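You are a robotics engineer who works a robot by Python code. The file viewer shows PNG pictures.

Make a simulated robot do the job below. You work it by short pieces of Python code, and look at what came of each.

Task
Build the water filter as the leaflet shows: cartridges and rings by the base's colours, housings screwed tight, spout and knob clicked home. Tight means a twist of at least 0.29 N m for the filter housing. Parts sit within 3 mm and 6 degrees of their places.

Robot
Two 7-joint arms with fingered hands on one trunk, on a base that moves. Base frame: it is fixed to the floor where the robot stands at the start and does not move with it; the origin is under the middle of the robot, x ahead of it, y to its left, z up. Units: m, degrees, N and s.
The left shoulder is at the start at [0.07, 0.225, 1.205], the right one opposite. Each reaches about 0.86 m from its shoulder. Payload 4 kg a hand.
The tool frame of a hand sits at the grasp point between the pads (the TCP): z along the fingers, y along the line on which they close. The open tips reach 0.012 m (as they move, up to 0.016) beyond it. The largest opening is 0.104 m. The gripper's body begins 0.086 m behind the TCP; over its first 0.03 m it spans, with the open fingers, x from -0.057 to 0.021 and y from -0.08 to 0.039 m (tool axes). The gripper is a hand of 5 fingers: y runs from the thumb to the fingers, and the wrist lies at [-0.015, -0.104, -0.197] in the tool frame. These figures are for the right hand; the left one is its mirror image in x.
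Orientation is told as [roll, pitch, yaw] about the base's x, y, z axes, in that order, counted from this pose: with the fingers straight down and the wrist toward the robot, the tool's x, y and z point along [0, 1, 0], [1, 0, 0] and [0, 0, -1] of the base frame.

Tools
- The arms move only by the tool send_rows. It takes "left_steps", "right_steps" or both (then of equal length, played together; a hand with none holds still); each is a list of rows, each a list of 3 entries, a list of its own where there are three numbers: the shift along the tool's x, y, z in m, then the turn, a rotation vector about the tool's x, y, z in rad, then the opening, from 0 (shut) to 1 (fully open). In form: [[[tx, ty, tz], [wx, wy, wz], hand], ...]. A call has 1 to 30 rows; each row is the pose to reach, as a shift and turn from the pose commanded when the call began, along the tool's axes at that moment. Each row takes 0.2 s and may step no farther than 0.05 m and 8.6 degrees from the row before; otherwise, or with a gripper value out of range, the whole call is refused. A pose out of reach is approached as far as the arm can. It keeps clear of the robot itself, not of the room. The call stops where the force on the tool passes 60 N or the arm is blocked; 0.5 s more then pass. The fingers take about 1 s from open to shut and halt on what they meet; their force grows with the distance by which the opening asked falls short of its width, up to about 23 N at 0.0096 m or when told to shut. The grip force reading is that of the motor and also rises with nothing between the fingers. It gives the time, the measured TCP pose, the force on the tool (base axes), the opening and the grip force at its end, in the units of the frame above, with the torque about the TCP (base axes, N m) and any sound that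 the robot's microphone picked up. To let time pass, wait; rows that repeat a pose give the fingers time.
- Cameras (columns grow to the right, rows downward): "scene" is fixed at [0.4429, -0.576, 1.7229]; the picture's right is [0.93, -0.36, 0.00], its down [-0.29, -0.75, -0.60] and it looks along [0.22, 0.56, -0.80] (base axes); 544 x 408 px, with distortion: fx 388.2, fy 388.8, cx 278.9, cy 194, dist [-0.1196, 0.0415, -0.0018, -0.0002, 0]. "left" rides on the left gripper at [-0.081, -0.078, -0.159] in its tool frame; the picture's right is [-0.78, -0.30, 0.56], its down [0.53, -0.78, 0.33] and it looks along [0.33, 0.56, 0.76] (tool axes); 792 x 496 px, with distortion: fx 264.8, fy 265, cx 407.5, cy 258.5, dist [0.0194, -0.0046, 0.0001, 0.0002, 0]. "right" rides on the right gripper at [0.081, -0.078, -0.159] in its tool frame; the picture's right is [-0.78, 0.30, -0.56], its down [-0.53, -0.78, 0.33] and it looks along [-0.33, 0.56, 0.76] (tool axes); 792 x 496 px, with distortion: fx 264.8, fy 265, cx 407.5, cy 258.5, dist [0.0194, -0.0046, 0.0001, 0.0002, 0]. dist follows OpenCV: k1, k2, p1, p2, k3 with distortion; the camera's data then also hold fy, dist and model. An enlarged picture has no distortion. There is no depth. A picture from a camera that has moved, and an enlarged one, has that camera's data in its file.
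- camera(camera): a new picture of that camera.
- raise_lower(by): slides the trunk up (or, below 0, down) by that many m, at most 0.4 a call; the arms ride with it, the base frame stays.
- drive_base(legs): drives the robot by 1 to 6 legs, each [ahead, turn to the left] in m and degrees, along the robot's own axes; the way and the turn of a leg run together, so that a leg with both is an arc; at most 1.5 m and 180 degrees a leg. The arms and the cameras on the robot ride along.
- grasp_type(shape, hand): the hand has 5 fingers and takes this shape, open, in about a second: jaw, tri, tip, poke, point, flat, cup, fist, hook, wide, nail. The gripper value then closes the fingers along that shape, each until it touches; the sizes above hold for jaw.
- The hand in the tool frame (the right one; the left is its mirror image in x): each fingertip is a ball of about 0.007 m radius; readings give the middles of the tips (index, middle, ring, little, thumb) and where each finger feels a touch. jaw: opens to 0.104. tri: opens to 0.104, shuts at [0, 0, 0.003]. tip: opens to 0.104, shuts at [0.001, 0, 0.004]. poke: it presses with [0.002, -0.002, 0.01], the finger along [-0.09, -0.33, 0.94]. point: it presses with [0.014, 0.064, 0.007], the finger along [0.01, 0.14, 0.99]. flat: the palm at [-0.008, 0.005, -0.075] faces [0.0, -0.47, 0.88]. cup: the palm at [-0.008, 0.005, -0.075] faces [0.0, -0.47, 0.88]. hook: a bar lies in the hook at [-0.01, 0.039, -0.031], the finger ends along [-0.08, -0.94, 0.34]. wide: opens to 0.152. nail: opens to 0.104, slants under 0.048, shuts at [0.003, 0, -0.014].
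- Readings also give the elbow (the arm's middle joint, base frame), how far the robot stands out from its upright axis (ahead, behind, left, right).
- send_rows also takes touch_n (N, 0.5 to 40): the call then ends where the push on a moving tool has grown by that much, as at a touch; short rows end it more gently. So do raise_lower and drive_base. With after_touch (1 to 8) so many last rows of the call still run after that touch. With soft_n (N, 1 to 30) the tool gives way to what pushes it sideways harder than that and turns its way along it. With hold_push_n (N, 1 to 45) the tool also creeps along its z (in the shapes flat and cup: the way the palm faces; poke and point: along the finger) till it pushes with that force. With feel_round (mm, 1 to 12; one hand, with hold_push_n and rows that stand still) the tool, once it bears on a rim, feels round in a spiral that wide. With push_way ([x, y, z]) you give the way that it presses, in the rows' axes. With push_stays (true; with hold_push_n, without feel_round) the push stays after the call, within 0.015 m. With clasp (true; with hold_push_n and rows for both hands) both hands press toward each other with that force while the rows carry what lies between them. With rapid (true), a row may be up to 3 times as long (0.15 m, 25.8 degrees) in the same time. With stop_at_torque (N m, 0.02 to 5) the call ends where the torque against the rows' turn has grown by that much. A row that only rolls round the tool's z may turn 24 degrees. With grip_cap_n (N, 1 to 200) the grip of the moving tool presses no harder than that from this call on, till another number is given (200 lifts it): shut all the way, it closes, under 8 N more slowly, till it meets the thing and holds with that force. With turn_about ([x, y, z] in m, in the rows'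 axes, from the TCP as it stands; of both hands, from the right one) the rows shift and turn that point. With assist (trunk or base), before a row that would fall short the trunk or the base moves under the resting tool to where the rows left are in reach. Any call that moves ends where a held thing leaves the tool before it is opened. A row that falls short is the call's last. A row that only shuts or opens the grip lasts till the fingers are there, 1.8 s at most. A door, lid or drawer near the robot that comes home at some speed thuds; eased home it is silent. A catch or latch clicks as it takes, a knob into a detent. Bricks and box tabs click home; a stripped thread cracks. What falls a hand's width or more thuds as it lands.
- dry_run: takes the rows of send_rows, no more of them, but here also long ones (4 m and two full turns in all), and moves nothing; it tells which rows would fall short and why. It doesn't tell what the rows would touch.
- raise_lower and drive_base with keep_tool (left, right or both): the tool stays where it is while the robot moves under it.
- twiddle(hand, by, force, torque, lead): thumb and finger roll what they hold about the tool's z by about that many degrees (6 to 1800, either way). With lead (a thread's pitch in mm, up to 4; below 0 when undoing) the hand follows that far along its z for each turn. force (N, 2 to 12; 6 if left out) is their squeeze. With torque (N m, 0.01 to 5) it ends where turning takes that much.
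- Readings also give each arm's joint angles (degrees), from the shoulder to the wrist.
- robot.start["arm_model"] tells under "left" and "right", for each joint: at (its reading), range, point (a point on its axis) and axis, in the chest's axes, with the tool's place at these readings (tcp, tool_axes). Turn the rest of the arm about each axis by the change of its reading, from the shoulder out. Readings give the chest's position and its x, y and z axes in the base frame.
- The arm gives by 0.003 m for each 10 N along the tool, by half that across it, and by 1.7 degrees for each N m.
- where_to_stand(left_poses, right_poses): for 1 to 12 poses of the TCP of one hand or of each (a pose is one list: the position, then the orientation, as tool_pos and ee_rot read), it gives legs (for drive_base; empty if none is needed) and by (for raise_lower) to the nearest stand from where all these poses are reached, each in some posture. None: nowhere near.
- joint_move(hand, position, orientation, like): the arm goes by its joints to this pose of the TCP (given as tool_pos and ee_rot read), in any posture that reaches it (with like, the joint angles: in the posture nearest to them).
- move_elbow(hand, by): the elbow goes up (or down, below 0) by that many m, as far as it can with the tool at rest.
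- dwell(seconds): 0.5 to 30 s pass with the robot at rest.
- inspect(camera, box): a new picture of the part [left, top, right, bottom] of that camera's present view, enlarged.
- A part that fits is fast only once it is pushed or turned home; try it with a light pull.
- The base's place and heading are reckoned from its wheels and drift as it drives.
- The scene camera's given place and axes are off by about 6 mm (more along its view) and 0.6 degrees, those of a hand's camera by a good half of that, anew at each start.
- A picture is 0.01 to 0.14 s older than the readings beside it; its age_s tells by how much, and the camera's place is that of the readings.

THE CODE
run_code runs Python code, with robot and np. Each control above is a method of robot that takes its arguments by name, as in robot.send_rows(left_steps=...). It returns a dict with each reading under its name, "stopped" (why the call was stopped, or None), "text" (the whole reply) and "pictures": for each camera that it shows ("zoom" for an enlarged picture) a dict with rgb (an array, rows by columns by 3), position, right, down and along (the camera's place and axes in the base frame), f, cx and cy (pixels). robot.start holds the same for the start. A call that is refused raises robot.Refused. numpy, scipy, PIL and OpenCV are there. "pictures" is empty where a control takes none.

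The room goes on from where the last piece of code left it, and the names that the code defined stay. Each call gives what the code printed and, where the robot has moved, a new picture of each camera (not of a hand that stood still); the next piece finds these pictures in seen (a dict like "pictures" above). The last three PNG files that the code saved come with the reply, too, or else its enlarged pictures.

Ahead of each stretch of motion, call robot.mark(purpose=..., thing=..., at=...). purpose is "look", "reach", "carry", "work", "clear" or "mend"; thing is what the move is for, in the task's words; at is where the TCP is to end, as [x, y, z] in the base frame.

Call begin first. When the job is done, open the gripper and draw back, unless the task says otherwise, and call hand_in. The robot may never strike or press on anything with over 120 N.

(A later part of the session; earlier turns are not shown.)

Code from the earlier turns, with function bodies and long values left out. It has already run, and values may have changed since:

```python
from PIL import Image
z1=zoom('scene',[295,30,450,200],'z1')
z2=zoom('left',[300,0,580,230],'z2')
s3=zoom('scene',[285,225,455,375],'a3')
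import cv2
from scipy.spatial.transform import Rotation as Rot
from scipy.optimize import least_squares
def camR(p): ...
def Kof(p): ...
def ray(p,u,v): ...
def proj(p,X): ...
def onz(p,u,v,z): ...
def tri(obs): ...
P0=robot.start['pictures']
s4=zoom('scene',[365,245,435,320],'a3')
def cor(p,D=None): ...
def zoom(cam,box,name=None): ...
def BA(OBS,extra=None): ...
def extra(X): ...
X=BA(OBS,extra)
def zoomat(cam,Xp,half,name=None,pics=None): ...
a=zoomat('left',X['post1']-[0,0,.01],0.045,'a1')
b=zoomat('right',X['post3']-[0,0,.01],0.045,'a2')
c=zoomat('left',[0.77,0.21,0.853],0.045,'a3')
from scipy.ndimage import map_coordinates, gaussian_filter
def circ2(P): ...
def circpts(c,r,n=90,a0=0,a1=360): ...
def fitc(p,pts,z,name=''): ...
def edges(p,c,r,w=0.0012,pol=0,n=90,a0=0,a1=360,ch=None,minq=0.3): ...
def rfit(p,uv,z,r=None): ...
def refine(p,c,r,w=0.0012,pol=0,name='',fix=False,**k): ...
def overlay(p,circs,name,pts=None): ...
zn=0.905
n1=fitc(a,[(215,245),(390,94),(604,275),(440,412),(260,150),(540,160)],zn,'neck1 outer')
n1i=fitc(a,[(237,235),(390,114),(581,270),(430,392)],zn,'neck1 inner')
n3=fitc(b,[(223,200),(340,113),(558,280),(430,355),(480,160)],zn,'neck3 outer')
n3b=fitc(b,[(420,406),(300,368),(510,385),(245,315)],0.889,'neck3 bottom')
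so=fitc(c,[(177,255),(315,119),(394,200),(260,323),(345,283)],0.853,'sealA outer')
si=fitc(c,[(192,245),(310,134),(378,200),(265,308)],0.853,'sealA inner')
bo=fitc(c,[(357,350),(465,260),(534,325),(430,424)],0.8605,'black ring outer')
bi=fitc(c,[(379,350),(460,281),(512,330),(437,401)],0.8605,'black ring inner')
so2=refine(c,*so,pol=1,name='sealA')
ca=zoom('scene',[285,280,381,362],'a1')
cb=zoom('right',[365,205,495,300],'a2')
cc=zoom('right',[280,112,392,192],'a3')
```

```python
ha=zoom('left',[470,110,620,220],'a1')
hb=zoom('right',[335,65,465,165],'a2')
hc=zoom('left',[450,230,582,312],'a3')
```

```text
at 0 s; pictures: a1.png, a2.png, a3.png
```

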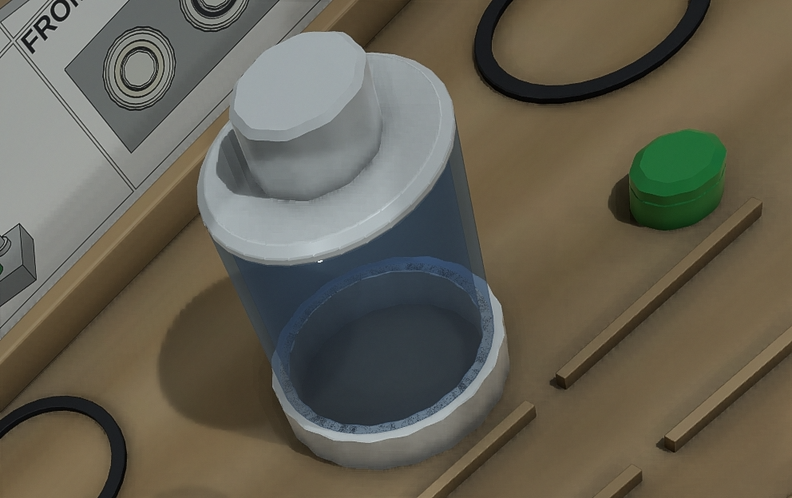

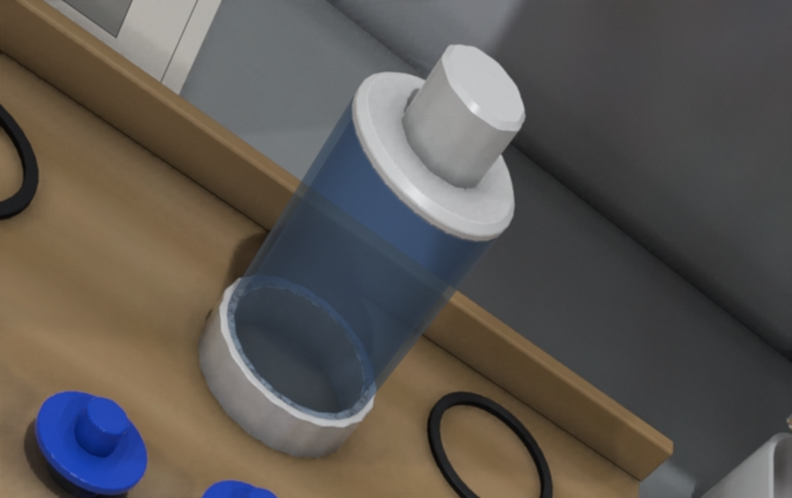

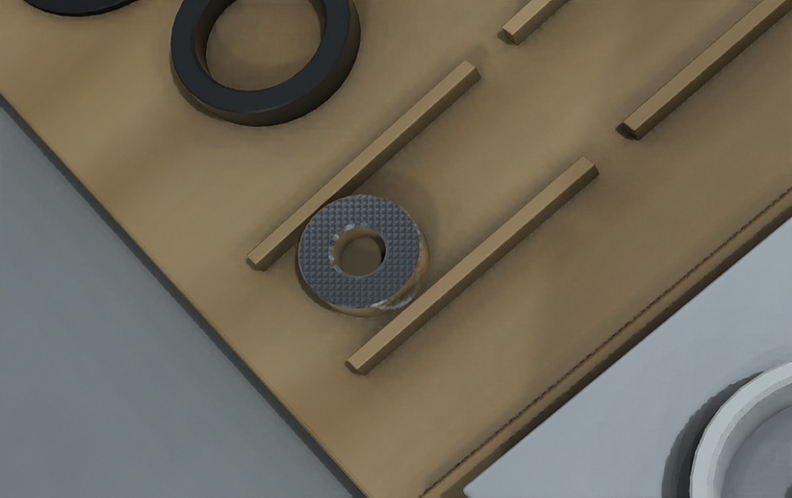

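```python
ZT=0.850
# cartridges
ob=fitc(cb,[(119,270),(135,320),(190,352),(130,240)],ZT+0.001,'orange bottom (right)')
ob2=fitc(ca,[(83,172),(100,205),(135,216),(175,197)],ZT+0.001,'orange bottom (scene)')
wb=fitc(cb,[(309,365),(325,408),(375,436),(318,328)],ZT+0.001,'white bottom (right)')
wb2=fitc(ca,[(176,315),(190,355),(230,373),(270,355)],ZT+0.001,'white bottom (scene)')
for z in (0.94,0.945,0.95):
    fitc(ca,[(89,85),(143,33),(201,88),(147,138)],z,'orange top')
    fitc(cb,[(283,145),(330,99),(320,225),(375,252)],z,'orange top r')
    fitc(ca,[(191,245),(247,189),(311,250),(253,308)],z,'white top')
    fitc(ca,[(333,180),(385,128),(450,190),(398,241)],z,'black top')
fitc(ca,[(125,85),(144,66),(164,86),(145,105)],0.945,'hole')
# caps
for z in (0.866,0.868,0.870):
    fitc(cc,[(123,115),(165,72),(277,160),(228,204)],z,'cap1 disc')
fitc(cc,[(184,95),(204,77),(244,107),(224,126)],0.8828,'cap1 knob')
# housing
fitc(ha,[(231,107),(325,31),(367,65),(275,140)],1.003,'h1 top')
for z in (0.968,0.972,0.976): fitc(ha,[(198,195),(290,262),(453,110),(390,53),(400,215)],z,'h1 shoulder')
fitc(ha,[(300,445),(370,467),(450,440),(508,365)],ZT,'h1 bottom')
for z in (0.868,0.872): fitc(ha,[(272,380),(345,441),(440,415),(503,320)],z,'h1 flange top')
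fitc(hb,[(200,350),(235,415),(310,457),(345,440)],ZT,'h2 bottom')
fitc(ha,[(629,178),(690,130),(726,155),(665,196)],0.8675,'knob top')
fitc(ha,[(631,212),(660,229),(700,219),(721,195)],ZT,'knob bottom')
fitc(hc,[(299,250),(360,195),(420,250),(360,308)],0.860,'collar top')
fitc(hc,[(333,252),(360,228),(386,252),(360,277)],0.860,'collar hole')
fitc(cc,[(174,402),(195,386),(231,417),(210,434)],0.889,'hole')
fitc(b,[(357,275),(375,305),(405,314),(432,290)],0.889,'post bottom')
```

```text
orange bottom (right) c [ 0.6123 -0.3034] z 0.851 D 0.0489 err 0.0001
orange bottom (scene) c [ 0.6113 -0.3021] z 0.851 D 0.0490 err 0.0005
white bottom (right) c [ 0.6249 -0.3841] z 0.851 D 0.0491 err 0.0000
white bottom (scene) c [ 0.623  -0.3834] z 0.851 D 0.0478 err 0.0003
orange top c [ 0.6143 -0.2979] z 0.94 D 0.0494 err 0.0003
orange top r c [ 0.6243 -0.31  ] z 0.94 D 0.0516 err 0.0008
white top c [ 0.6266 -0.38  ] z 0.94 D 0.0501 err 0.0002
black top c [ 0.6949 -0.3777] z 0.94 D 0.0496 err 0.0002
orange top c [ 0.6132 -0.2997] z 0.945 D 0.0491 err 0.0003
orange top r c [ 0.6199 -0.3076] z 0.945 D 0.0508 err 0.0008
white top c [ 0.6254 -0.3812] z 0.945 D 0.0498 err 0.0002
black top c [ 0.6933 -0.379 ] z 0.945 D 0.0493 err 0.0002
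orange top c [ 0.6121 -0.3014] z 0.95 D 0.0488 err 0.0003
orange top r c [ 0.6154 -0.3053] z 0.95 D 0.0499 err 0.0008
white top c [ 0.6243 -0.3824] z 0.95 D 0.0495 err 0.0002
black top c [ 0.6917 -0.3802] z 0.95 D 0.0490 err 0.0002
hole c [ 0.6129 -0.2999] z 0.945 D 0.0177 err 0.0002
cap1 disc c [ 0.724  -0.0649] z 0.866 D 0.0422 err 0.0004
cap1 disc c [ 0.7221 -0.0654] z 0.868 D 0.0419 err 0.0004
cap1 disc c [ 0.7201 -0.066 ] z 0.87 D 0.0417 err 0.0004
cap1 knob c [ 0.7213 -0.0654] z 0.8828 D 0.0158 err 0.0001
h1 top c [0.7502 0.1109] z 1.003 D 0.0344 err 0.0001
h1 shoulder c [0.7556 0.1095] z 0.968 D 0.0706 err 0.0005
h1 shoulder c [0.7521 0.1106] z 0.972 D 0.0697 err 0.0004
h1 shoulder c [0.7486 0.1117] z 0.976 D 0.0688 err 0.0004
h1 bottom c [0.7544 0.111 ] z 0.85 D 0.0781 err 0.0004
h1 flange top c [0.753  0.1104] z 0.868 D 0.0747 err 0.0007
h1 flange top c [0.7504 0.1113] z 0.872 D 0.0740 err 0.0007
h2 bottom c [ 0.854  -0.1709] z 0.85 D 0.0745 err 0.0009
knob top c [0.7493 0.0102] z 0.8675 D 0.0253 err 0.0002
knob bottom c [0.7493 0.0104] z 0.85 D 0.0250 err 0.0000
collar top c [0.6575 0.2223] z 0.86 D 0.0309 err 0.0001
collar hole c [0.657  0.2223] z 0.86 D 0.0134 err 0.0000
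hole c [ 0.6276 -0.1126] z 0.889 D 0.0135 err 0.0000
post bottom c [ 0.5875 -0.0301] z 0.889 D 0.0143 err 0.0000
at 0 s; pictures: none, as the robot has not moved
```

```python
sh1=zoom('scene',[384,130,544,290],'a1')
sh2=zoom('right',[520,0,792,260],'a2')
sh3=zoom('right',[430,120,540,220],'a3')
```

```text
at 0 s; pictures: a1.png, a2.png, a3.png
```

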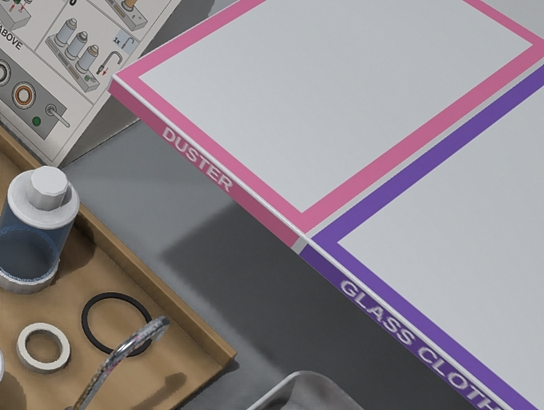

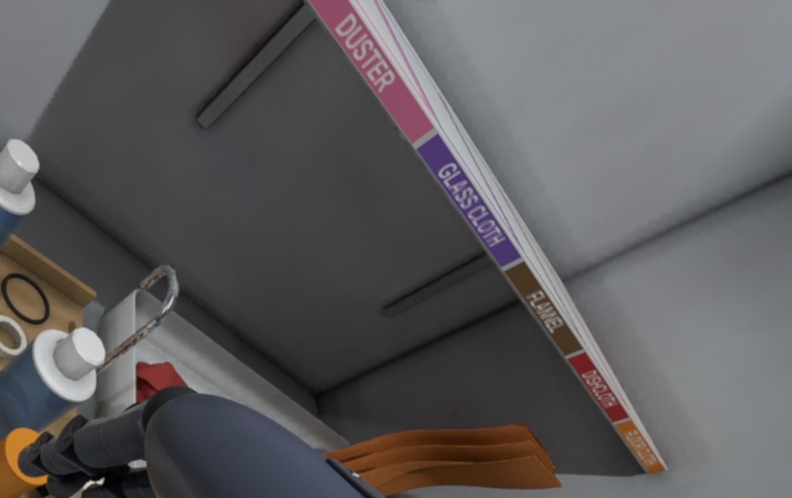

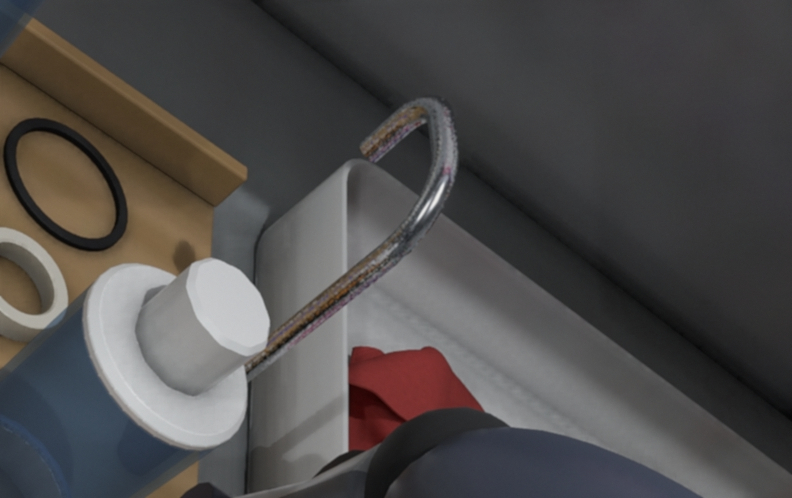

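```python
def T(*obs): return tri([(cor(p),u,v) for p,u,v in obs])
e1=T((sh1,297,250),(sh2,416,148)); e2=T((sh1,305,237),(sh2,436,131)); print(e1,e2)
print('corner',onz(cor(sh1),112,76,e2[0][2]),onz(cor(sh1),110,92,e1[0][2]))
print('spout tip',T((s4,388,112),(sh3,369,154)))
print('spout apex',T((s4,385,80),(sh3,445,130)))
print('holder bottom',fitc(s4,[(151,327),(160,346),(178,351),(193,343)],ZT))
for nm,uv in dict(tabL=(163,151),tabF=(345,407),trayFL=(186,173),trayFR=(327,371),trayBR=(452,275),cup=(199,150)).items():
    print(nm,onz(cor(P0['scene']),*uv,0.84))
print('leaflet top',T((z1,189,18),(z2,107,263)))
print('tray back top L',T((z1,76,215),(c,36,243)), 'R',T((s3,487,124),(sh3,247,177)))
print('bin corner',T((P0['scene'],476,278),(sh3,352,160)))
Lp=[[0.804,0.235,0.86,0,0,0],[0.544,0.164,0.90,0,0,0],[0.544,0.164,1.17,0,0,0],[0.75,0.11,0.99,0,0,0],[0.833,-0.018,0.86,0,0,-20]]
Rp=[[0.907,-0.27,0.86,0,0,0],[0.587,-0.03,0.90,0,0,0],[0.587,-0.03,1.17,0,0,0],[0.62,-0.38,0.94,0,0,0],[0.85,-0.17,0.99,0,0,0],[0.544,0.164,0.99,0,0,40]]
print(robot.where_to_stand(left_poses=Lp,right_poses=Rp)['text'])
```

```text
(array([ 0.8518, -0.3926,  1.2111]), [0.0001, 0.0001]) (array([ 0.8524, -0.3913,  1.2241]), [0.0001, 0.0001])
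corner [ 0.8153 -0.2299  1.2241] [ 0.815  -0.2338  1.2111]
spout tip (array([ 0.8583, -0.3424,  0.9905]), [0.0013, 0.0013])
spout apex (array([ 0.8409, -0.3454,  1.0285]), [0.0021, 0.0021])
 c [ 0.7865 -0.3543] z 0.85 D 0.0194 err 0.0003
holder bottom (array([ 0.7865, -0.3543,  0.85  ]), np.float64(0.009686439950894212))
tabL [0.4083 0.3457 0.84  ]
tabF [ 0.6105 -0.5147  0.84  ]
trayFL [0.4561 0.2284 0.84  ]
trayFR [ 0.6068 -0.4344  0.84  ]
trayBR [ 0.998 -0.349  0.84 ]
cup [0.5164 0.3062 0.84  ]
leaflet top (array([1.0114, 0.3713, 1.0901]), [0.0018, 0.0018])
tray back top L (array([0.8311, 0.3023, 0.8795]), [0.0027, 0.0027]) R (array([ 0.9844, -0.3506,  0.8748]), [0.001, 0.001])
bin corner (array([ 1.0086, -0.3925,  0.9051]), [0.0028, 0.0028])
legs: [[0.225, 0.0]]
by: -0.3
at 0 s; pictures: scene
```

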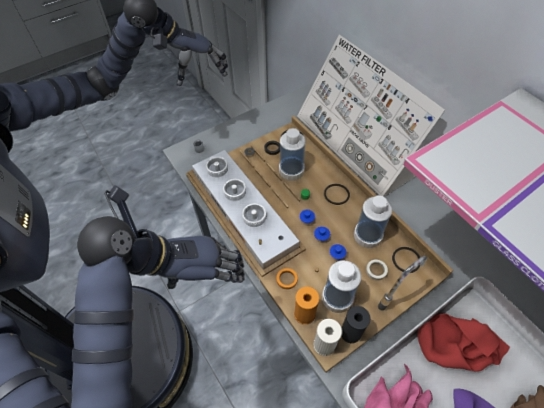

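```python
AM=robot.start['arm_model']
R0=np.array([[0,1,0],[1,0,0],[0,0,-1.]]).T
def Rof(rpy): return Rot.from_euler('xyz',rpy,degrees=True).as_matrix()@R0
def rpyof(R): return Rot.from_matrix(R@R0.T).as_euler('xyz',degrees=True)
def rotax(a,t):
    a=np.array(a,float);a=a/np.linalg.norm(a);K=np.array([[0,-a[2],a[1]],[a[2],0,-a[0]],[-a[1],a[0],0]])
    return np.eye(3)+np.sin(t)*K+(1-np.cos(t))*K@K
def FK(h,q,chest=None,CR=None):
    m=AM[h];R=np.eye(3);t=np.zeros(3);pts=[];axs=[]
    for i in range(7):
        p=np.array(m['point'][i]);a=np.array(m['axis'][i])
        pts.append(R@p+t);axs.append(R@a)
        Ri=rotax(a,np.radians(q[i]-m['at'][i]))
        t=t+R@(p-Ri@p);R=R@Ri
    tcp=R@np.array(m['tcp'])+t; Rt=R@np.array(m['tool_axes']).T
    if chest is None: return tcp,Rt,np.array(pts),np.array(axs)
    return chest+CR@tcp,CR@Rt,chest+np.array(pts)@CR.T,np.array(axs)@CR.T
ST=dict(robot.start)
def chestof(s): return np.array(s['chest position']),np.array(s['chest axes']).T
for h in ('left','right'):
    print(FK(h,ST[h+'_joint angles'],*chestof(ST))[0],ST[h+'_tool_pos'])
zl=zoom('scene',[60,0,250,142],'a1')
zr=zoom('scene',[70,175,260,317],'a2')
def drawsph(p,sph,name):
    q=cor(p);im=cv2.resize(p['rgb'],None,fx=2,fy=2,interpolation=cv2.INTER_CUBIC)
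    im=np.clip(im.astype(float)*1.5,0,255).astype(np.uint8)
    for s in sph:
        uv=proj(q,s[:3])[0]*2+0.5; d=((s[:3]-q['position'])@camR(q))[2]
        if d>0.02: cv2.circle(im,(int(uv[0]),int(uv[1])),int(2*s[3]*q['f']/d),(255,255,0),1)
    Image.fromarray(im).save(name+'.png')
def caps(a,b,ra,rb,n):
    return [np.r_[np.array(a)*(1-t)+np.array(b)*t,ra*(1-t)+rb*t] for t in np.linspace(0,1,n)]
def handsph(h,tips=None,op=0.104):
    S=[]
    S+=caps([-0.015,-0.104,-0.197],[-0.015,-0.071,-0.153],0.048,0.042,3)
    for x in (-0.036,-0.017,0.002): S+=caps([-0.015+0.5*(x+0.017),-0.05,-0.128],[x,0.018,-0.088],0.026,0.020,4)
    S+=[np.array([0.086,-0.086,-0.170,0.024])]+caps([0.08,-0.095,-0.18],[0.02,-0.095,-0.18],0.012,0.012,3)
    if tips is None: tips=[[0.006,op/2+.007,0.003],[-0.011,op/2+.007,0.004],[-0.028,op/2+.008,0],[-0.043,op/2+.007,-0.019],[0,-op/2-.008,0.002]]
    else: tips=np.array(tips)*([-1,1,1] if h=='left' else 1)
    for t,x in zip(tips[:4],(0.008,-0.011,-0.028,-0.045)):
        k=np.array([x,0.028,-0.08]); mid=np.array([(x+t[0])/2,max(t[1]*0.5+0.03,0.04),-0.04+min(t[2],0)*0.5])
        S+=caps(k,mid,0.012,0.011,4)+caps(mid,t,0.011,0.008,4)[1:]
    t=tips[4]; k=np.array([0,-0.045,-0.10]); mid=np.array([0,min(t[1]*0.5-0.03,-0.04),-0.045])
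    S+=caps(k,mid,0.02,0.013,4)+caps(mid,t,0.012,0.008,4)[1:]
    S=np.array(S)
    if h=='left': S[:,0]*=-1
    return S
def toworld(S,pos,R): return np.c_[np.array(pos)+S[:,:3]@R.T,S[:,3]]
def armsph(pts): return np.array(caps(pts[1],pts[3],0.06,0.06,7)+caps(pts[3],pts[5],0.06,0.046,8))
for h,p,n in (('left',zl,'a1'),('right',zr,'a2')):
    S=toworld(handsph(h,ST[h+'_fingertips']),ST[h+'_tool_pos'],Rof(ST[h+'_ee_rot']))
    A=armsph(FK(h,ST[h+'_joint angles'],*chestof(ST))[2])
    drawsph(p,np.r_[S,A],n)
```

```text
[0.566  0.2772 1.1162] [0.5666, 0.2771, 1.1159]
[ 0.4288 -0.2462  1.0907] [0.429, -0.2457, 1.0901]
at 0 s; pictures: a1.png, a2.png
```

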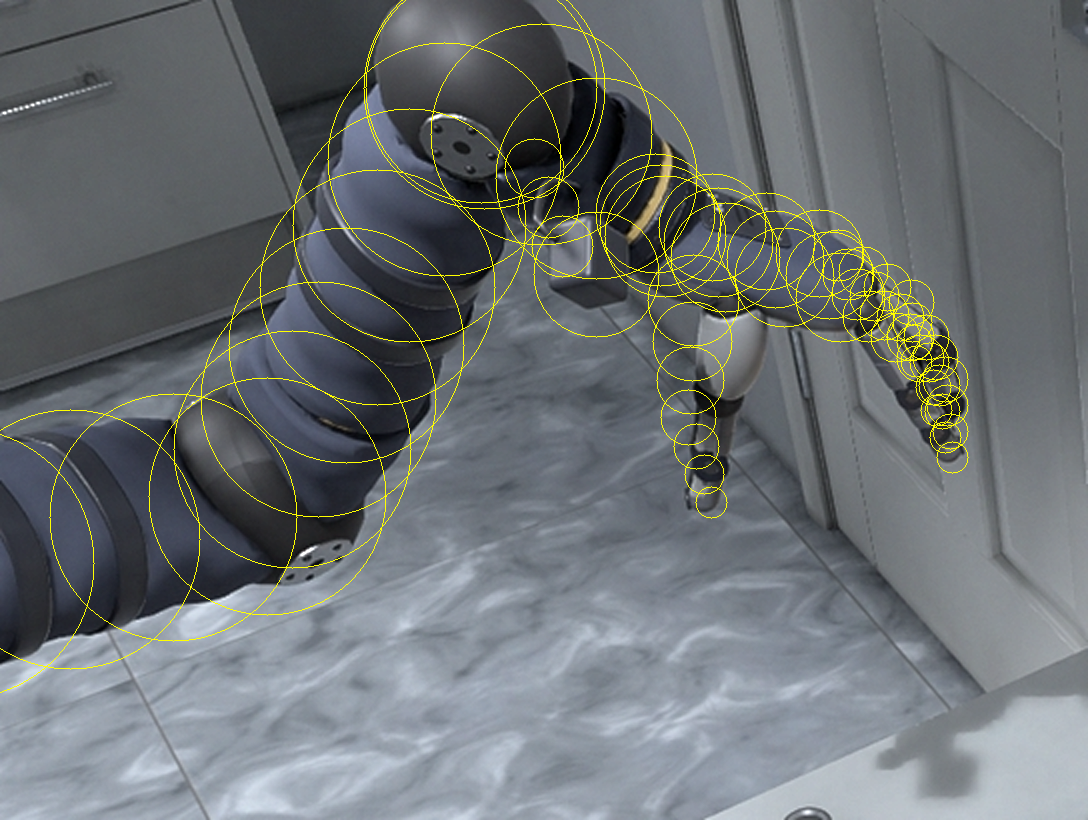

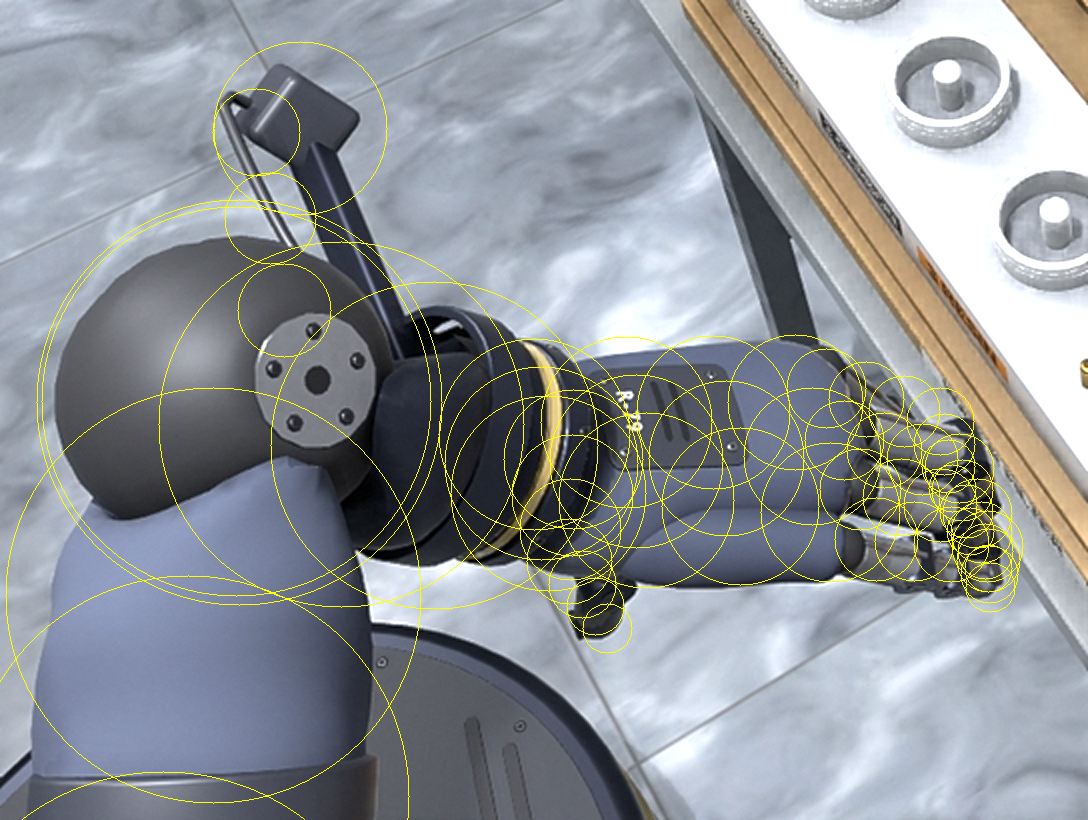

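```python
for h in ('left','right'):
    tcp,Rt,pts,axs=FK(h,np.zeros(7)); print(h,tcp,'\n',Rt,'\n',np.c_[pts,axs])
TA=np.radians(12.5); EU=np.array([np.cos(TA),np.sin(TA),0]); EV=np.array([-np.sin(TA),np.cos(TA),0]); EZ=np.array([0,0,1.])
def uv_(p): return np.array([np.dot(p,EU),np.dot(p,EV),p[2]])
def xy_(u,v,z): return u*EU+v*EV+z*EZ
sb=zoomat('scene',X['sealB'],0.06,'a1'); sc=zoomat('scene',X['sealC'],0.06,'a2'); sc2=zoomat('right',X['sealC'],0.06,'a3')
for nm,p,x in (('B',sb,X['sealB']),('C',sc,X['sealC']),('C r',sc2,X['sealC'])):
    cc_,r_,_=refine(p,x,0.0365,w=0.002,pol=1,name=nm); print(uv_(cc_))
print('A',uv_(so2[0]))
print('wall foot at A',uv_(onz(cor(c),87,285,ZT)),uv_(onz(cor(c),230,145,ZT)),uv_(onz(cor(c),360,8,ZT)))
print('wall foot at C',uv_(onz(cor(s4),530,172,ZT)),uv_(onz(cor(sh3),213,207,ZT)),uv_(onz(cor(sh3),0,62,ZT)))
```

```text
left [ 0.0346  0.21   -0.8604] 
 [[-0.0002  0.7987 -0.6018]
 [ 1.      0.0002 -0.0002]
 [-0.     -0.6018 -0.7987]] 
 [[ 0.0698  0.155   0.0001  0.     -1.      0.    ]
 [ 0.0698  0.225   0.0001  1.0001  0.      0.0001]
 [ 0.0698  0.225  -0.099  -0.0001  0.      1.    ]
 [ 0.0898  0.225  -0.33    0.0001 -1.     -0.    ]
 [ 0.0699  0.2251 -0.4293  0.      0.      1.    ]
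 [ 0.0698  0.225  -0.64    0.0002 -1.      0.    ]
 [ 0.0698  0.225  -0.695  -0.0001  0.      1.    ]]
right [ 0.0345 -0.2101 -0.8604] 
 [[-0.0002  0.7987 -0.6018]
 [ 1.      0.     -0.0002]
 [-0.0001 -0.6018 -0.7987]] 
 [[ 0.0698 -0.155   0.0001  0.     -1.      0.    ]
 [ 0.0698 -0.225   0.0001 -1.      0.     -0.0002]
 [ 0.0698 -0.225  -0.0988  0.0003 -0.0001 -1.    ]
 [ 0.0898 -0.225  -0.3299  0.0002 -1.      0.0001]
 [ 0.0697 -0.225  -0.4292  0.0002 -0.0002 -1.    ]
 [ 0.0698 -0.2251 -0.64    0.0001 -1.      0.0002]
 [ 0.0698 -0.2251 -0.695  -0.     -0.0002 -1.    ]]
B refined c [ 0.8344 -0.018   0.853 ] D 0.0745 sd 0.00023 inl 0.66 n 59
[ 0.8107 -0.1982  0.853 ]
C refined c [ 0.9066 -0.2706  0.853 ] D 0.0741 sd 0.00019 inl 0.74 n 60
[ 0.8265 -0.4604  0.853 ]
C r refined c [ 0.9053 -0.2703  0.853 ] D 0.0726 sd 0.00013 inl 0.74 n 48
[ 0.8254 -0.4598  0.853 ]
A [0.836  0.0554 0.853 ]
wall foot at A [0.8765 0.1148 0.85  ] [0.8756 0.0482 0.85  ] [ 0.8777 -0.0119  0.85  ]
wall foot at C [ 0.8809 -0.5536  0.85  ] [ 0.8818 -0.554   0.85  ] [ 0.882  -0.4153  0.85  ]
at 0 s; pictures: a1.png, a2.png, a3.png
```

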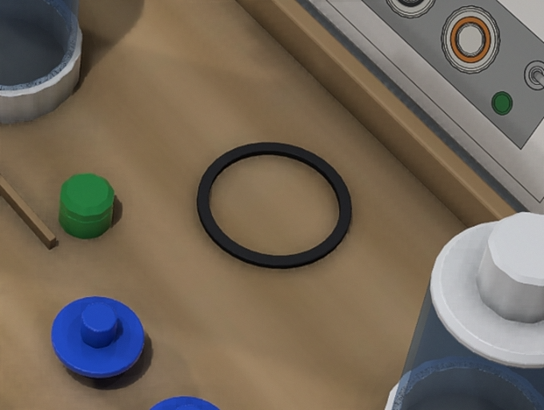

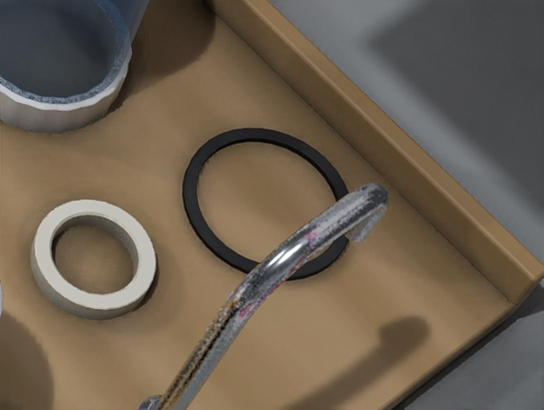

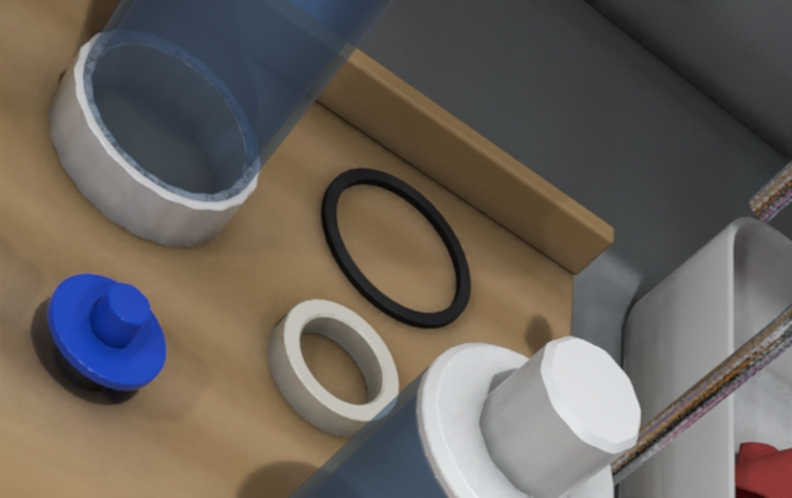

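```python
LIM=np.array(AM['left']['range'])
def swivel(h,pts):
    s,e,w=pts[1],pts[3],pts[5]; n=(w-s)/np.linalg.norm(w-s)
    a=-EZ+n*n[2]; a/=np.linalg.norm(a); b=np.cross(n,a)*(1 if h=='left' else -1)
    d=e-s; return np.degrees(np.arctan2(-d@b,d@a))
def IKs(h,pos,R,ch,sw,flip=-1):
    # analytic: sw = swivel (0 elbow down, + outward)
    chest,CR=ch; sg=1 if h=='left' else -1
    p=CR.T@(np.array(pos)-chest); Rt=CR.T@R
    w=p+Rt@np.array([0.015*sg,-0.1045,-0.1972]); s=np.array([0.0698,0.225*sg,0]); d=np.linalg.norm(w-s)
    L1=np.hypot(.33,.02);L2=np.hypot(.31,.02)
    c=(d*d-L1*L1-L2*L2)/(2*L1*L2)
    if abs(c)>1: return None
    q4=np.arccos(c)+np.arctan2(.02,.33)+np.arctan2(.02,.31)
    e0=np.array([.02,0,-.33]); R4=rotax([0,-1,0],q4); w0=e0+R4@np.array([-.02,0,-.31])
    n0=w0/np.linalg.norm(w0); a0=e0-n0*(e0@n0); a0/=np.linalg.norm(a0)
    n=(w-s)/d; a=-EZ+n*n[2]; a/=np.linalg.norm(a); b=np.cross(n,a)*sg
    a1=a*np.cos(np.radians(sw))-b*np.sin(np.radians(sw))
    Ru=np.c_[n,a1,np.cross(n,a1)]@np.c_[n0,a0,np.cross(n0,a0)].T
    e=Rot.from_matrix(Ru).as_euler('YXZ',degrees=True)
    sols=[]
    Rw=(Ru@R4).T@Rt@np.array([[0,.7987,-.6018],[1,0,0],[0,-.6018,-.7987]]).T
    f=Rot.from_matrix(Rw).as_euler('ZYZ',degrees=True)
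    wr=lambda x:(x+180)%360-180
    for ee in (e,[wr(e[0]+180),wr(180-e[1]),wr(e[2]+180)]):
        q123=[-ee[0],ee[1]*sg,ee[2]*sg]
        ff=f if flip<0 else [wr(f[0]+180),-f[1],wr(f[2]+180)]
        sols.append(np.array(q123+[np.degrees(q4),ff[0]*sg,-ff[1],ff[2]*sg]))
    return max(sols,key=margin)
def margin(q): return min((q-LIM[:,0]).min(),(LIM[:,1]-q).min())
for h in ('left','right'):
    pts=FK(h,ST[h+'_joint angles'],*chestof(ST))[2]; sw=swivel(h,pts)
    print(h,sw,IKs(h,ST[h+'_tool_pos'],Rof(ST[h+'_ee_rot']),chestof(ST),sw),ST[h+'_joint angles'])
```

```text
left -37.86136180331273 [  57.2669   36.972   -19.9189  107.2603   43.7991 -110.469    27.8996] [57.3, 37.0, -19.9, 107.3, 43.9, -110.6, 28.0]
right -69.16244224712968 [ 64.8947  65.2709 -41.7361 137.6081  66.9645 -98.396   60.2967] [65.1, 65.3, -41.8, 137.5, 67.2, -98.5, 60.2]
at 0 s; pictures: none, as the robot has not moved
```

```python
def sd_cyl(P,c,r,z0,z1):
    a=np.hypot(P[:,0]-c[0],P[:,1]-c[1])-r; b=np.maximum(z0-P[:,2],P[:,2]-z1)
    return np.minimum(np.maximum(a,b),0)+np.hypot(np.maximum(a,0),np.maximum(b,0))
def sd_box(P,lo,hi):
    Q=np.c_[P@EU,P@EV,P[:,2]]; d=np.maximum(np.array(lo)-Q,Q-np.array(hi))
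    return np.minimum(d.max(1),0)+np.linalg.norm(np.maximum(d,0),axis=1)
OB={}
def set_housing(n,c,z0): OB[n]=[('c',c,0.038,z0,z0+.022),('c',c,0.035,z0,z0+.125),('c',c,0.018,z0,z0+.154)]
def set_cart(n,c,z0): OB[n]=[('c',c,0.0245,z0,z0+.104)]
def set_cap(n,c,zd): OB[n]=[('c',c,0.021,zd-.018,zd),('c',c,0.008,zd,zd+.015)]
def set_ring(n,c,z0,r=0.0255,h=.0105): OB[n]=[('c',c,r,z0,z0+h)]
def set_spout(c,z0,d):
    pts=[np.r_[c[:2],z] for z in np.arange(z0,z0+0.15,0.008)]
    pts+=[np.r_[c[:2],z0+0.15]+d*0.037*(1-np.cos(t))+EZ*0.037*np.sin(t) for t in np.linspace(0,np.pi,14)]
    pts+=[np.r_[c[:2],z0+0.14]+d*0.074]
    OB['spout']=[('s',np.array(pts),0.006),('c',c,0.0105,z0,z0+0.05)]
POS=dict(s1=X['post1'],s2=X['post2'],s3=X['post3'],hole=X['hole'],stem=X['stem'],sealA=so2[0],sealB=X['sealB'],sealC=np.array([0.9058,-0.2703,.853]),
 orange=np.array([0.6118,-0.3026,.953]),white=np.array([0.6238,-0.3833,.953]),black=np.array([0.6908,-0.381,.953]),
 cap1=X['cap1'],cap2=X['cap2'],cap3=X['cap3'],h1=X['h1'],h2=X['h2'],h3=X['h3'],rb=bo[0],rw=X['wring'],ro=X['oring'],knob=X['knob'],collar=X['collar'],spout=np.array([0.7865,-0.3543,.85]))
def init_obs():
    for n in ('h1','h2','h3'): set_housing(n,POS[n],ZT)
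    for n in ('orange','white','black'): set_cart(n,POS[n],ZT)
    for n in ('cap1','cap2','cap3'): set_cap(n,POS[n],0.868)
    for n in ('rb','rw','ro'): set_ring(n,POS[n],ZT)
    set_ring('knob',POS['knob'],ZT,0.0125,0.018); set_ring('collar',POS['collar'],ZT,0.0155,0.01)
    for n in ('s1','s2','s3'): OB[n]=[('c',POS[n],0.03,0.889,0.907),('c',POS[n],0.007,0.889,0.911)]
    set_spout(POS['spout'],ZT,EU)
    OB['stem']=[('c',POS['stem'],0.004,0.889,0.905)]
init_obs()
OB['base']=[('b',[0.512,-0.281,0.85],[0.621,0.098,0.889])]
OB['wall']=[('b',[0.877,-0.556,0.84],[0.89,0.116,0.878])]
OB['shelf']=[('b',[0.745,-1.3,1.195],[1.1,-0.398,1.23])]
OB['leaflet']=[('b',[0.90+0.017*i,-0.25,0.84],[1.1,0.15,0.84+0.025*(i+1)]) for i in range(10)]
OB['bin']=[('b',[0.47,-1.1,0.84],[0.905,-0.59,0.91])]
OB['cup']=[('c',[0.516,0.306],0.014,0.84,0.87)]
OB['table']=[('b',[0.472,-1.3,0.80],[1.15,0.25,0.8495])]
def clear(S,skip=(),top=3):
    out=[]
    for n,L in OB.items():
        if n in skip: continue
        best=(9,0)
        for o in L:
            if o[0]=='c': d=sd_cyl(S[:,:3],*o[1:])
            elif o[0]=='b': d=sd_box(S[:,:3],*o[1:])
            else: d=np.linalg.norm(S[:,None,:3]-o[1][None],axis=2).min(1)-o[2]
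            d=d-S[:,3]; i=int(d.argmin())
            if d[i]<best[0]: best=(round(float(d[i]),4),i)
        out.append((best[0],n,best[1]))
    return sorted(out)[:top]
_hs=handsph
def handsph(h,tips=None,op=0.104):
    S=_hs(h,tips,op); S[:3,3]=[0.043,0.038,0.034]; return S
def armsph(pts): return np.array(caps(pts[1],pts[3],0.058,0.055,7)+caps(pts[3],pts[5],0.053,0.043,8))
def stand(d,turn,dz):
    t=np.radians(turn); k=np.sinc(t/2/np.pi)*d
    return np.array([k*np.cos(t/2),k*np.sin(t/2),1.2053+dz]),Rot.from_euler('z',turn,degrees=True).as_matrix()
def swrange(h,pos,R,ch,m=3,skip=('table',)):
    ok=[]
    for sw in range(0,130,10):
        q=IKs(h,pos,R,ch,-sw)
        if q is not None and margin(q)>m: ok.append((sw,clear(armsph(FK(h,q,*ch)[2]),top=1)[0][:2]))
    return ok
for psi in (-40,-30,-20,-10,0,10):
    yaw=12.5+psi; R=Rof([0,0,yaw]); ydir=R[:,1]
    p=POS['sealC']-0.0335*ydir; p[2]=0.85
    print('band',psi,clear(toworld(handsph('right',op=0.016),p+[0,0,0.004],R),skip=('table',)))
    p=POS['sealC'].copy(); p[2]=0.860
    print('   OD',psi,clear(toworld(handsph('right',op=0.078),p,R),skip=('table',)))
for d,turn,dz in ((0.12,12.5,0),(0.15,12.5,0.08),(0.18,12.5,0.12),(0.18,0,0.1)):
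    ch=stand(d,turn,dz); R=Rof([0,0,-7.5]); p=POS['sealC']-0.0335*R[:,1]
    print(d,turn,dz,'C',swrange('right',p,R,ch))
    for nm in ('s1','s2','s3'):
        for h in ('left','right'):
            ys=[y for y in range(-180,181,10) if any((lambda q:q is not None and margin(q)>3)(IKs(h,np.r_[POS[nm][:2],1.03],Rof([0,0,y]),ch,-sw)) for sw in range(10,100,10))]
            print('   ',nm,h,(min(ys),max(ys),len(ys)) if ys else None,end='')
    print()
```

```text
band -40 [(0.0012, 'h2', 15), (0.0081, 'rw', 52), (0.0337, 'wall', 22)]
   OD -40 [(0.0011, 'wall', 24), (0.0026, 'h2', 15), (0.014, 'rw', 53)]
band -30 [(0.0015, 'rw', 52), (0.0044, 'h2', 15), (0.0319, 'spout', 5)]
   OD -30 [(-0.0028, 'wall', 24), (0.002, 'h2', 15), (0.0087, 'rw', 53)]
band -20 [(-0.0014, 'rw', 52), (0.0163, 'h2', 15), (0.0251, 'spout', 4)]
   OD -20 [(-0.0054, 'wall', 24), (0.0021, 'h2', 15), (0.0057, 'rw', 53)]
band -10 [(-0.0013, 'rw', 52), (0.0145, 'spout', 4), (0.0267, 'h3', 0)]
   OD -10 [(-0.0065, 'wall', 24), (0.0058, 'rw', 53), (0.0094, 'spout', 3)]
band 0 [(-0.0027, 'spout', 1), (0.0018, 'rw', 52), (0.0331, 'h3', 0)]
   OD 0 [(-0.007, 'wall', 38), (-0.0031, 'spout', 0), (0.0089, 'rw', 53)]
band 10 [(-0.0234, 'spout', 1), (0.0085, 'rw', 52), (0.032, 'wall', 36)]
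   OD 10 [(-0.018, 'spout', 0), (-0.0111, 'wall', 38), (0.0143, 'rw', 53)]
0.12 12.5 0 C [(0, (-0.0109, 'h3')), (10, (-0.0147, 'h3')), (20, (-0.0161, 'h3')), (30, (-0.0148, 'h3')), (40, (-0.0112, 'h3')), (50, (-0.0061, 'h3')), (60, (0.0001, 'h3')), (70, (0.0062, 'h3')), (80, (0.0099, 'h3')), (90, (0.0138, 'h3')), (100, (0.0177, 'h3')), (110, (0.0216, 'h3')), (120, (0.0253, 'h3'))]
    s1 left (-170, 30, 21)    s1 right (-180, 180, 22)    s2 left (-170, 30, 21)    s2 right (-180, 180, 23)    s3 left (-160, 30, 20)    s3 right (-180, 180, 23)
0.15 12.5 0.08 C [(0, (0.001, 'h3')), (10, (-0.0019, 'h3')), (20, (-0.0028, 'h3')), (30, (-0.0014, 'h3')), (40, (0.0018, 'h3')), (50, (0.0063, 'h3')), (60, (0.009, 'h3')), (70, (0.0122, 'h3')), (80, (0.0158, 'h3')), (90, (0.0195, 'h3')), (100, (0.0233, 'h3')), (110, (0.0271, 'h3')), (120, (0.0288, 'h3'))]
    s1 left (-180, 180, 25)    s1 right (-180, 180, 25)    s2 left (-180, 180, 25)    s2 right (-180, 180, 25)    s3 left (-180, 180, 24)    s3 right (-180, 180, 25)
0.18 12.5 0.12 C [(0, (0.0064, 'h3')), (10, (0.0036, 'h3')), (20, (0.0028, 'h3')), (30, (0.0042, 'h3')), (40, (0.0069, 'h3')), (50, (0.009, 'h3')), (60, (0.0118, 'h3')), (70, (0.015, 'h3')), (80, (0.0186, 'h3')), (90, (0.0224, 'h3')), (100, (0.0263, 'h3')), (110, (0.0288, 'h3')), (120, (0.0288, 'h3'))]
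    s1 left (-180, 180, 27)    s1 right (-180, 180, 27)    s2 left (-180, 180, 27)    s2 right (-180, 180, 27)    s3 left (-180, 180, 25)    s3 right (-180, 180, 24)
0.18 0 0.1 C [(0, (0.0051, 'h3')), (10, (0.0035, 'h3')), (20, (0.0035, 'h3')), (30, (0.0052, 'h3')), (40, (0.0072, 'h3')), (50, (0.0092, 'h3')), (60, (0.0117, 'h3')), (70, (0.0146, 'h3')), (80, (0.0177, 'h3')), (90, (0.021, 'h3')), (100, (0.0244, 'h3')), (110, (0.0277, 'h3')), (120, (0.0288, 'h3'))]
    s1 left (-180, 180, 18)    s1 right (-180, 180, 23)    s2 left (-180, 180, 26)    s2 right (-180, 180, 26)    s3 left (-180, 180, 25)    s3 right (-180, 180, 26)
at 0 s; pictures: none, as the robot has not moved
```

```python
q=cor(P0['right'])
for nm,uv in dict(foot=(68,274),foot2=(85,235),baseedge=(183,440),boxL=(326,296),boxR=(435,325)).items(): print(nm,uv_(onz(q,*uv,0.0)),uv_(onz(q,*uv,0.2)))
z=zoom('right',[0,150,480,450],'a1')
z=zoom('scene',[40,150,380,405],'a2')
```

```text
foot [0.5332 0.2443 0.    ] [0.4969 0.1673 0.2   ]
foot2 [0.6661 0.2723 0.    ] [0.6084 0.1907 0.2   ]
baseedge [ 0.1167 -0.2322  0.    ] [ 0.1472 -0.2328  0.2   ]
boxL [ 0.6991 -0.5454  0.    ] [ 0.6362 -0.4958  0.2   ]
boxR [ 0.7203 -1.2164  0.    ] [ 0.6539 -1.0593  0.2   ]
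at 0 s; pictures: a1.png, a2.png
```

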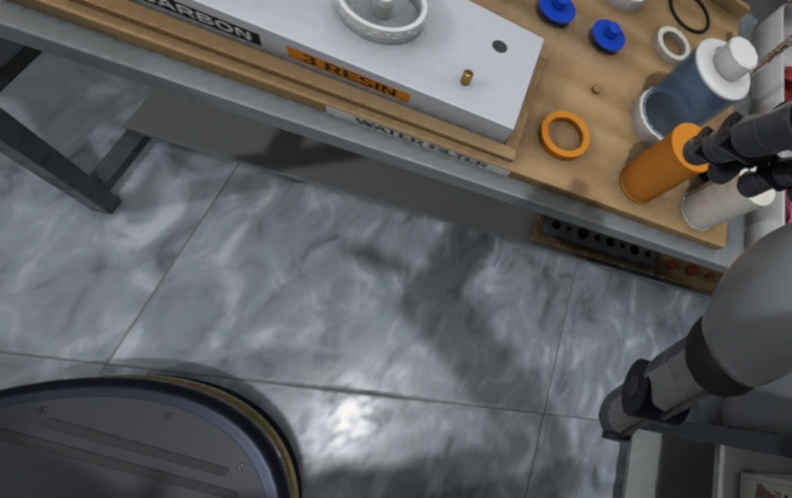

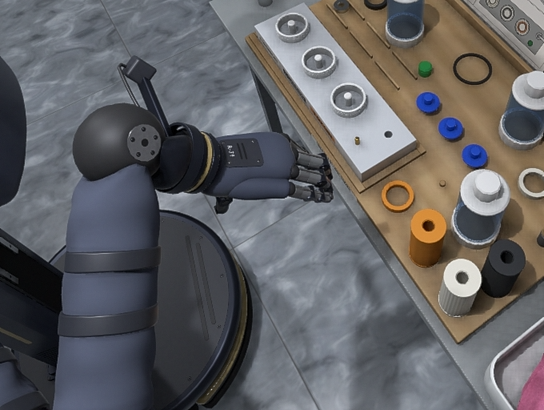

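```python
def upd(r,show=True):
    for k,v in r.items():
        if k not in ('pictures','text'): ST[k]=v
    if show: print(r['text'])
    return r
robot.mark(purpose='reach',thing='seal rings on the tray',at=[0.66,0.41,1.236])
r=upd(robot.raise_lower(by=0.12),False); print(r['stopped'])
r=upd(robot.drive_base(legs=[[0.17,12.5]]))
```

```text
None
t: 3.9
left_tool_pos: [0.6512, 0.4177, 1.234]
left_ee_rot: [-0.1, 0.1, 13.2]
left_force: [0.6, 0.6, -0.4]
left_wrist_torque: [-0.01, 0.03, -0.01]
left_opening: 0.104
left_gripper_force: 0.0
left_shape: jaw
left_fingertips: [[-0.0064, 0.0573, 0.0029], [0.0107, 0.0588, 0.0037], [0.0283, 0.0598, 0.0], [0.0431, 0.0565, -0.0189], [0.0003, -0.0587, 0.0012]]
left_joint angles: [57.4, 36.9, -19.8, 107.4, 43.8, -110.8, 27.9]
left_elbow: [0.365, 0.4931, 1.1952]
right_tool_pos: [0.6372, -0.1233, 1.2106]
right_ee_rot: [0.0, 0.3, 13.1]
right_force: [0.4, 0.5, 0.0]
right_wrist_torque: [-0.01, -0.02, 0.0]
right_opening: 0.1037
right_gripper_force: 0.0
right_shape: jaw
right_fingertips: [[0.0058, 0.0583, 0.0032], [-0.0112, 0.059, 0.0035], [-0.0281, 0.0602, -0.0009], [-0.0426, 0.0575, -0.0186], [-0.0011, -0.0591, 0.0021]]
right_joint angles: [65.5, 65.3, -41.9, 137.4, 67.4, -98.6, 60.2]
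right_elbow: [0.4862, -0.4417, 1.2761]
trunk travel left (down, up): [-0.819, 0.121]
robot x, y, heading: [0.1613, 0.0146, 13.1]
stands out: [0.644, 0.27, 0.497, 0.593]
chest position: [0.1629, 0.0192, 1.324]
chest axes: [[0.9739, 0.2272, -0.0023], [-0.2272, 0.9739, -0.0006], [0.0021, 0.0011, 1.0]]
at 4 s; pictures: scene, right, left
```

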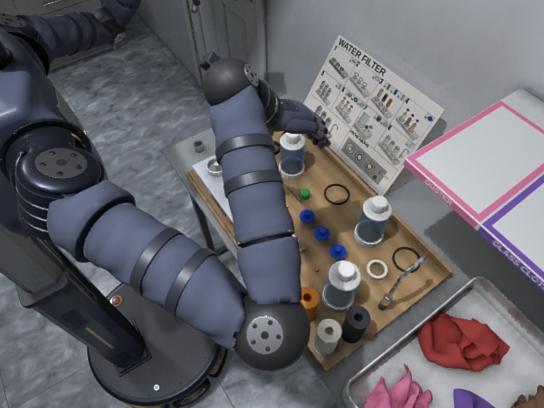

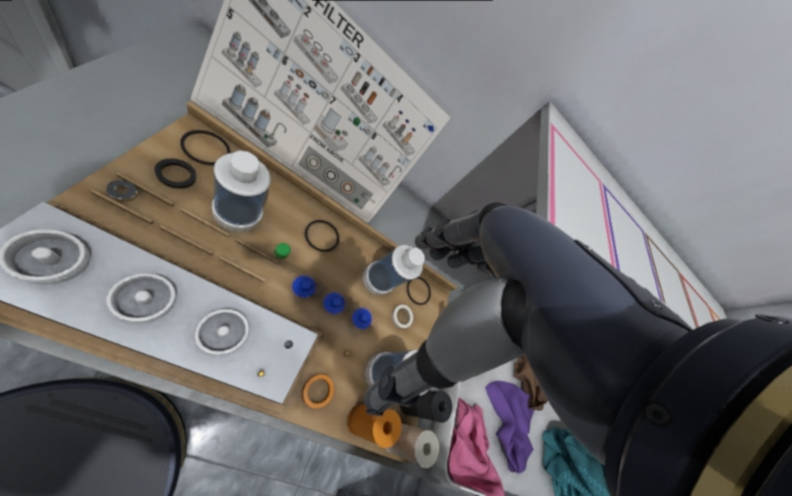

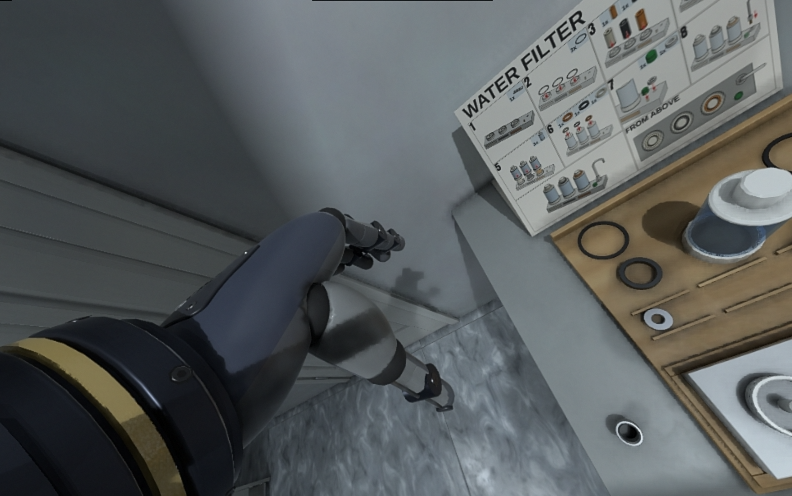

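```python
print({k:{a:b for a,b in v.items() if a in('position','along')} for k,v in seen.items()})
for k in seen: seen[k]['cam']=k
LAST=dict(seen)
p1=zoom('right',[0,200,200,330],'a1')
p2=zoom('right',[180,280,400,420],'a2')
p3=zoom('right',[260,200,450,340],'a3')
for p,n in ((p1,'a1'),(p2,'a2'),(p3,'a3')):
    overlay(p,[(np.r_[POS[s][:2],0.907],0.03) for s in ('s1','s2','s3')]+[(POS['sealB'],0.036),(POS['sealC'],0.036),(POS['ro'],0.0255),(POS['rw'],0.0255),(POS['hole'],0.0067)],n,[POS[k] for k in POS])
```

```text
{'scene': {'position': array([ 0.4429, -0.576 ,  1.7229]), 'along': array([ 0.216 ,  0.5558, -0.8028])}, 'right': {'position': array([ 0.5404, -0.0616,  1.368 ]), 'along': array([ 0.6151, -0.2   , -0.7626])}, 'left': {'position': array([0.5939, 0.3211, 1.3944]), 'along': array([ 0.463 ,  0.4502, -0.7635])}}
at 4 s; pictures: a1.png, a2.png, a3.png
```

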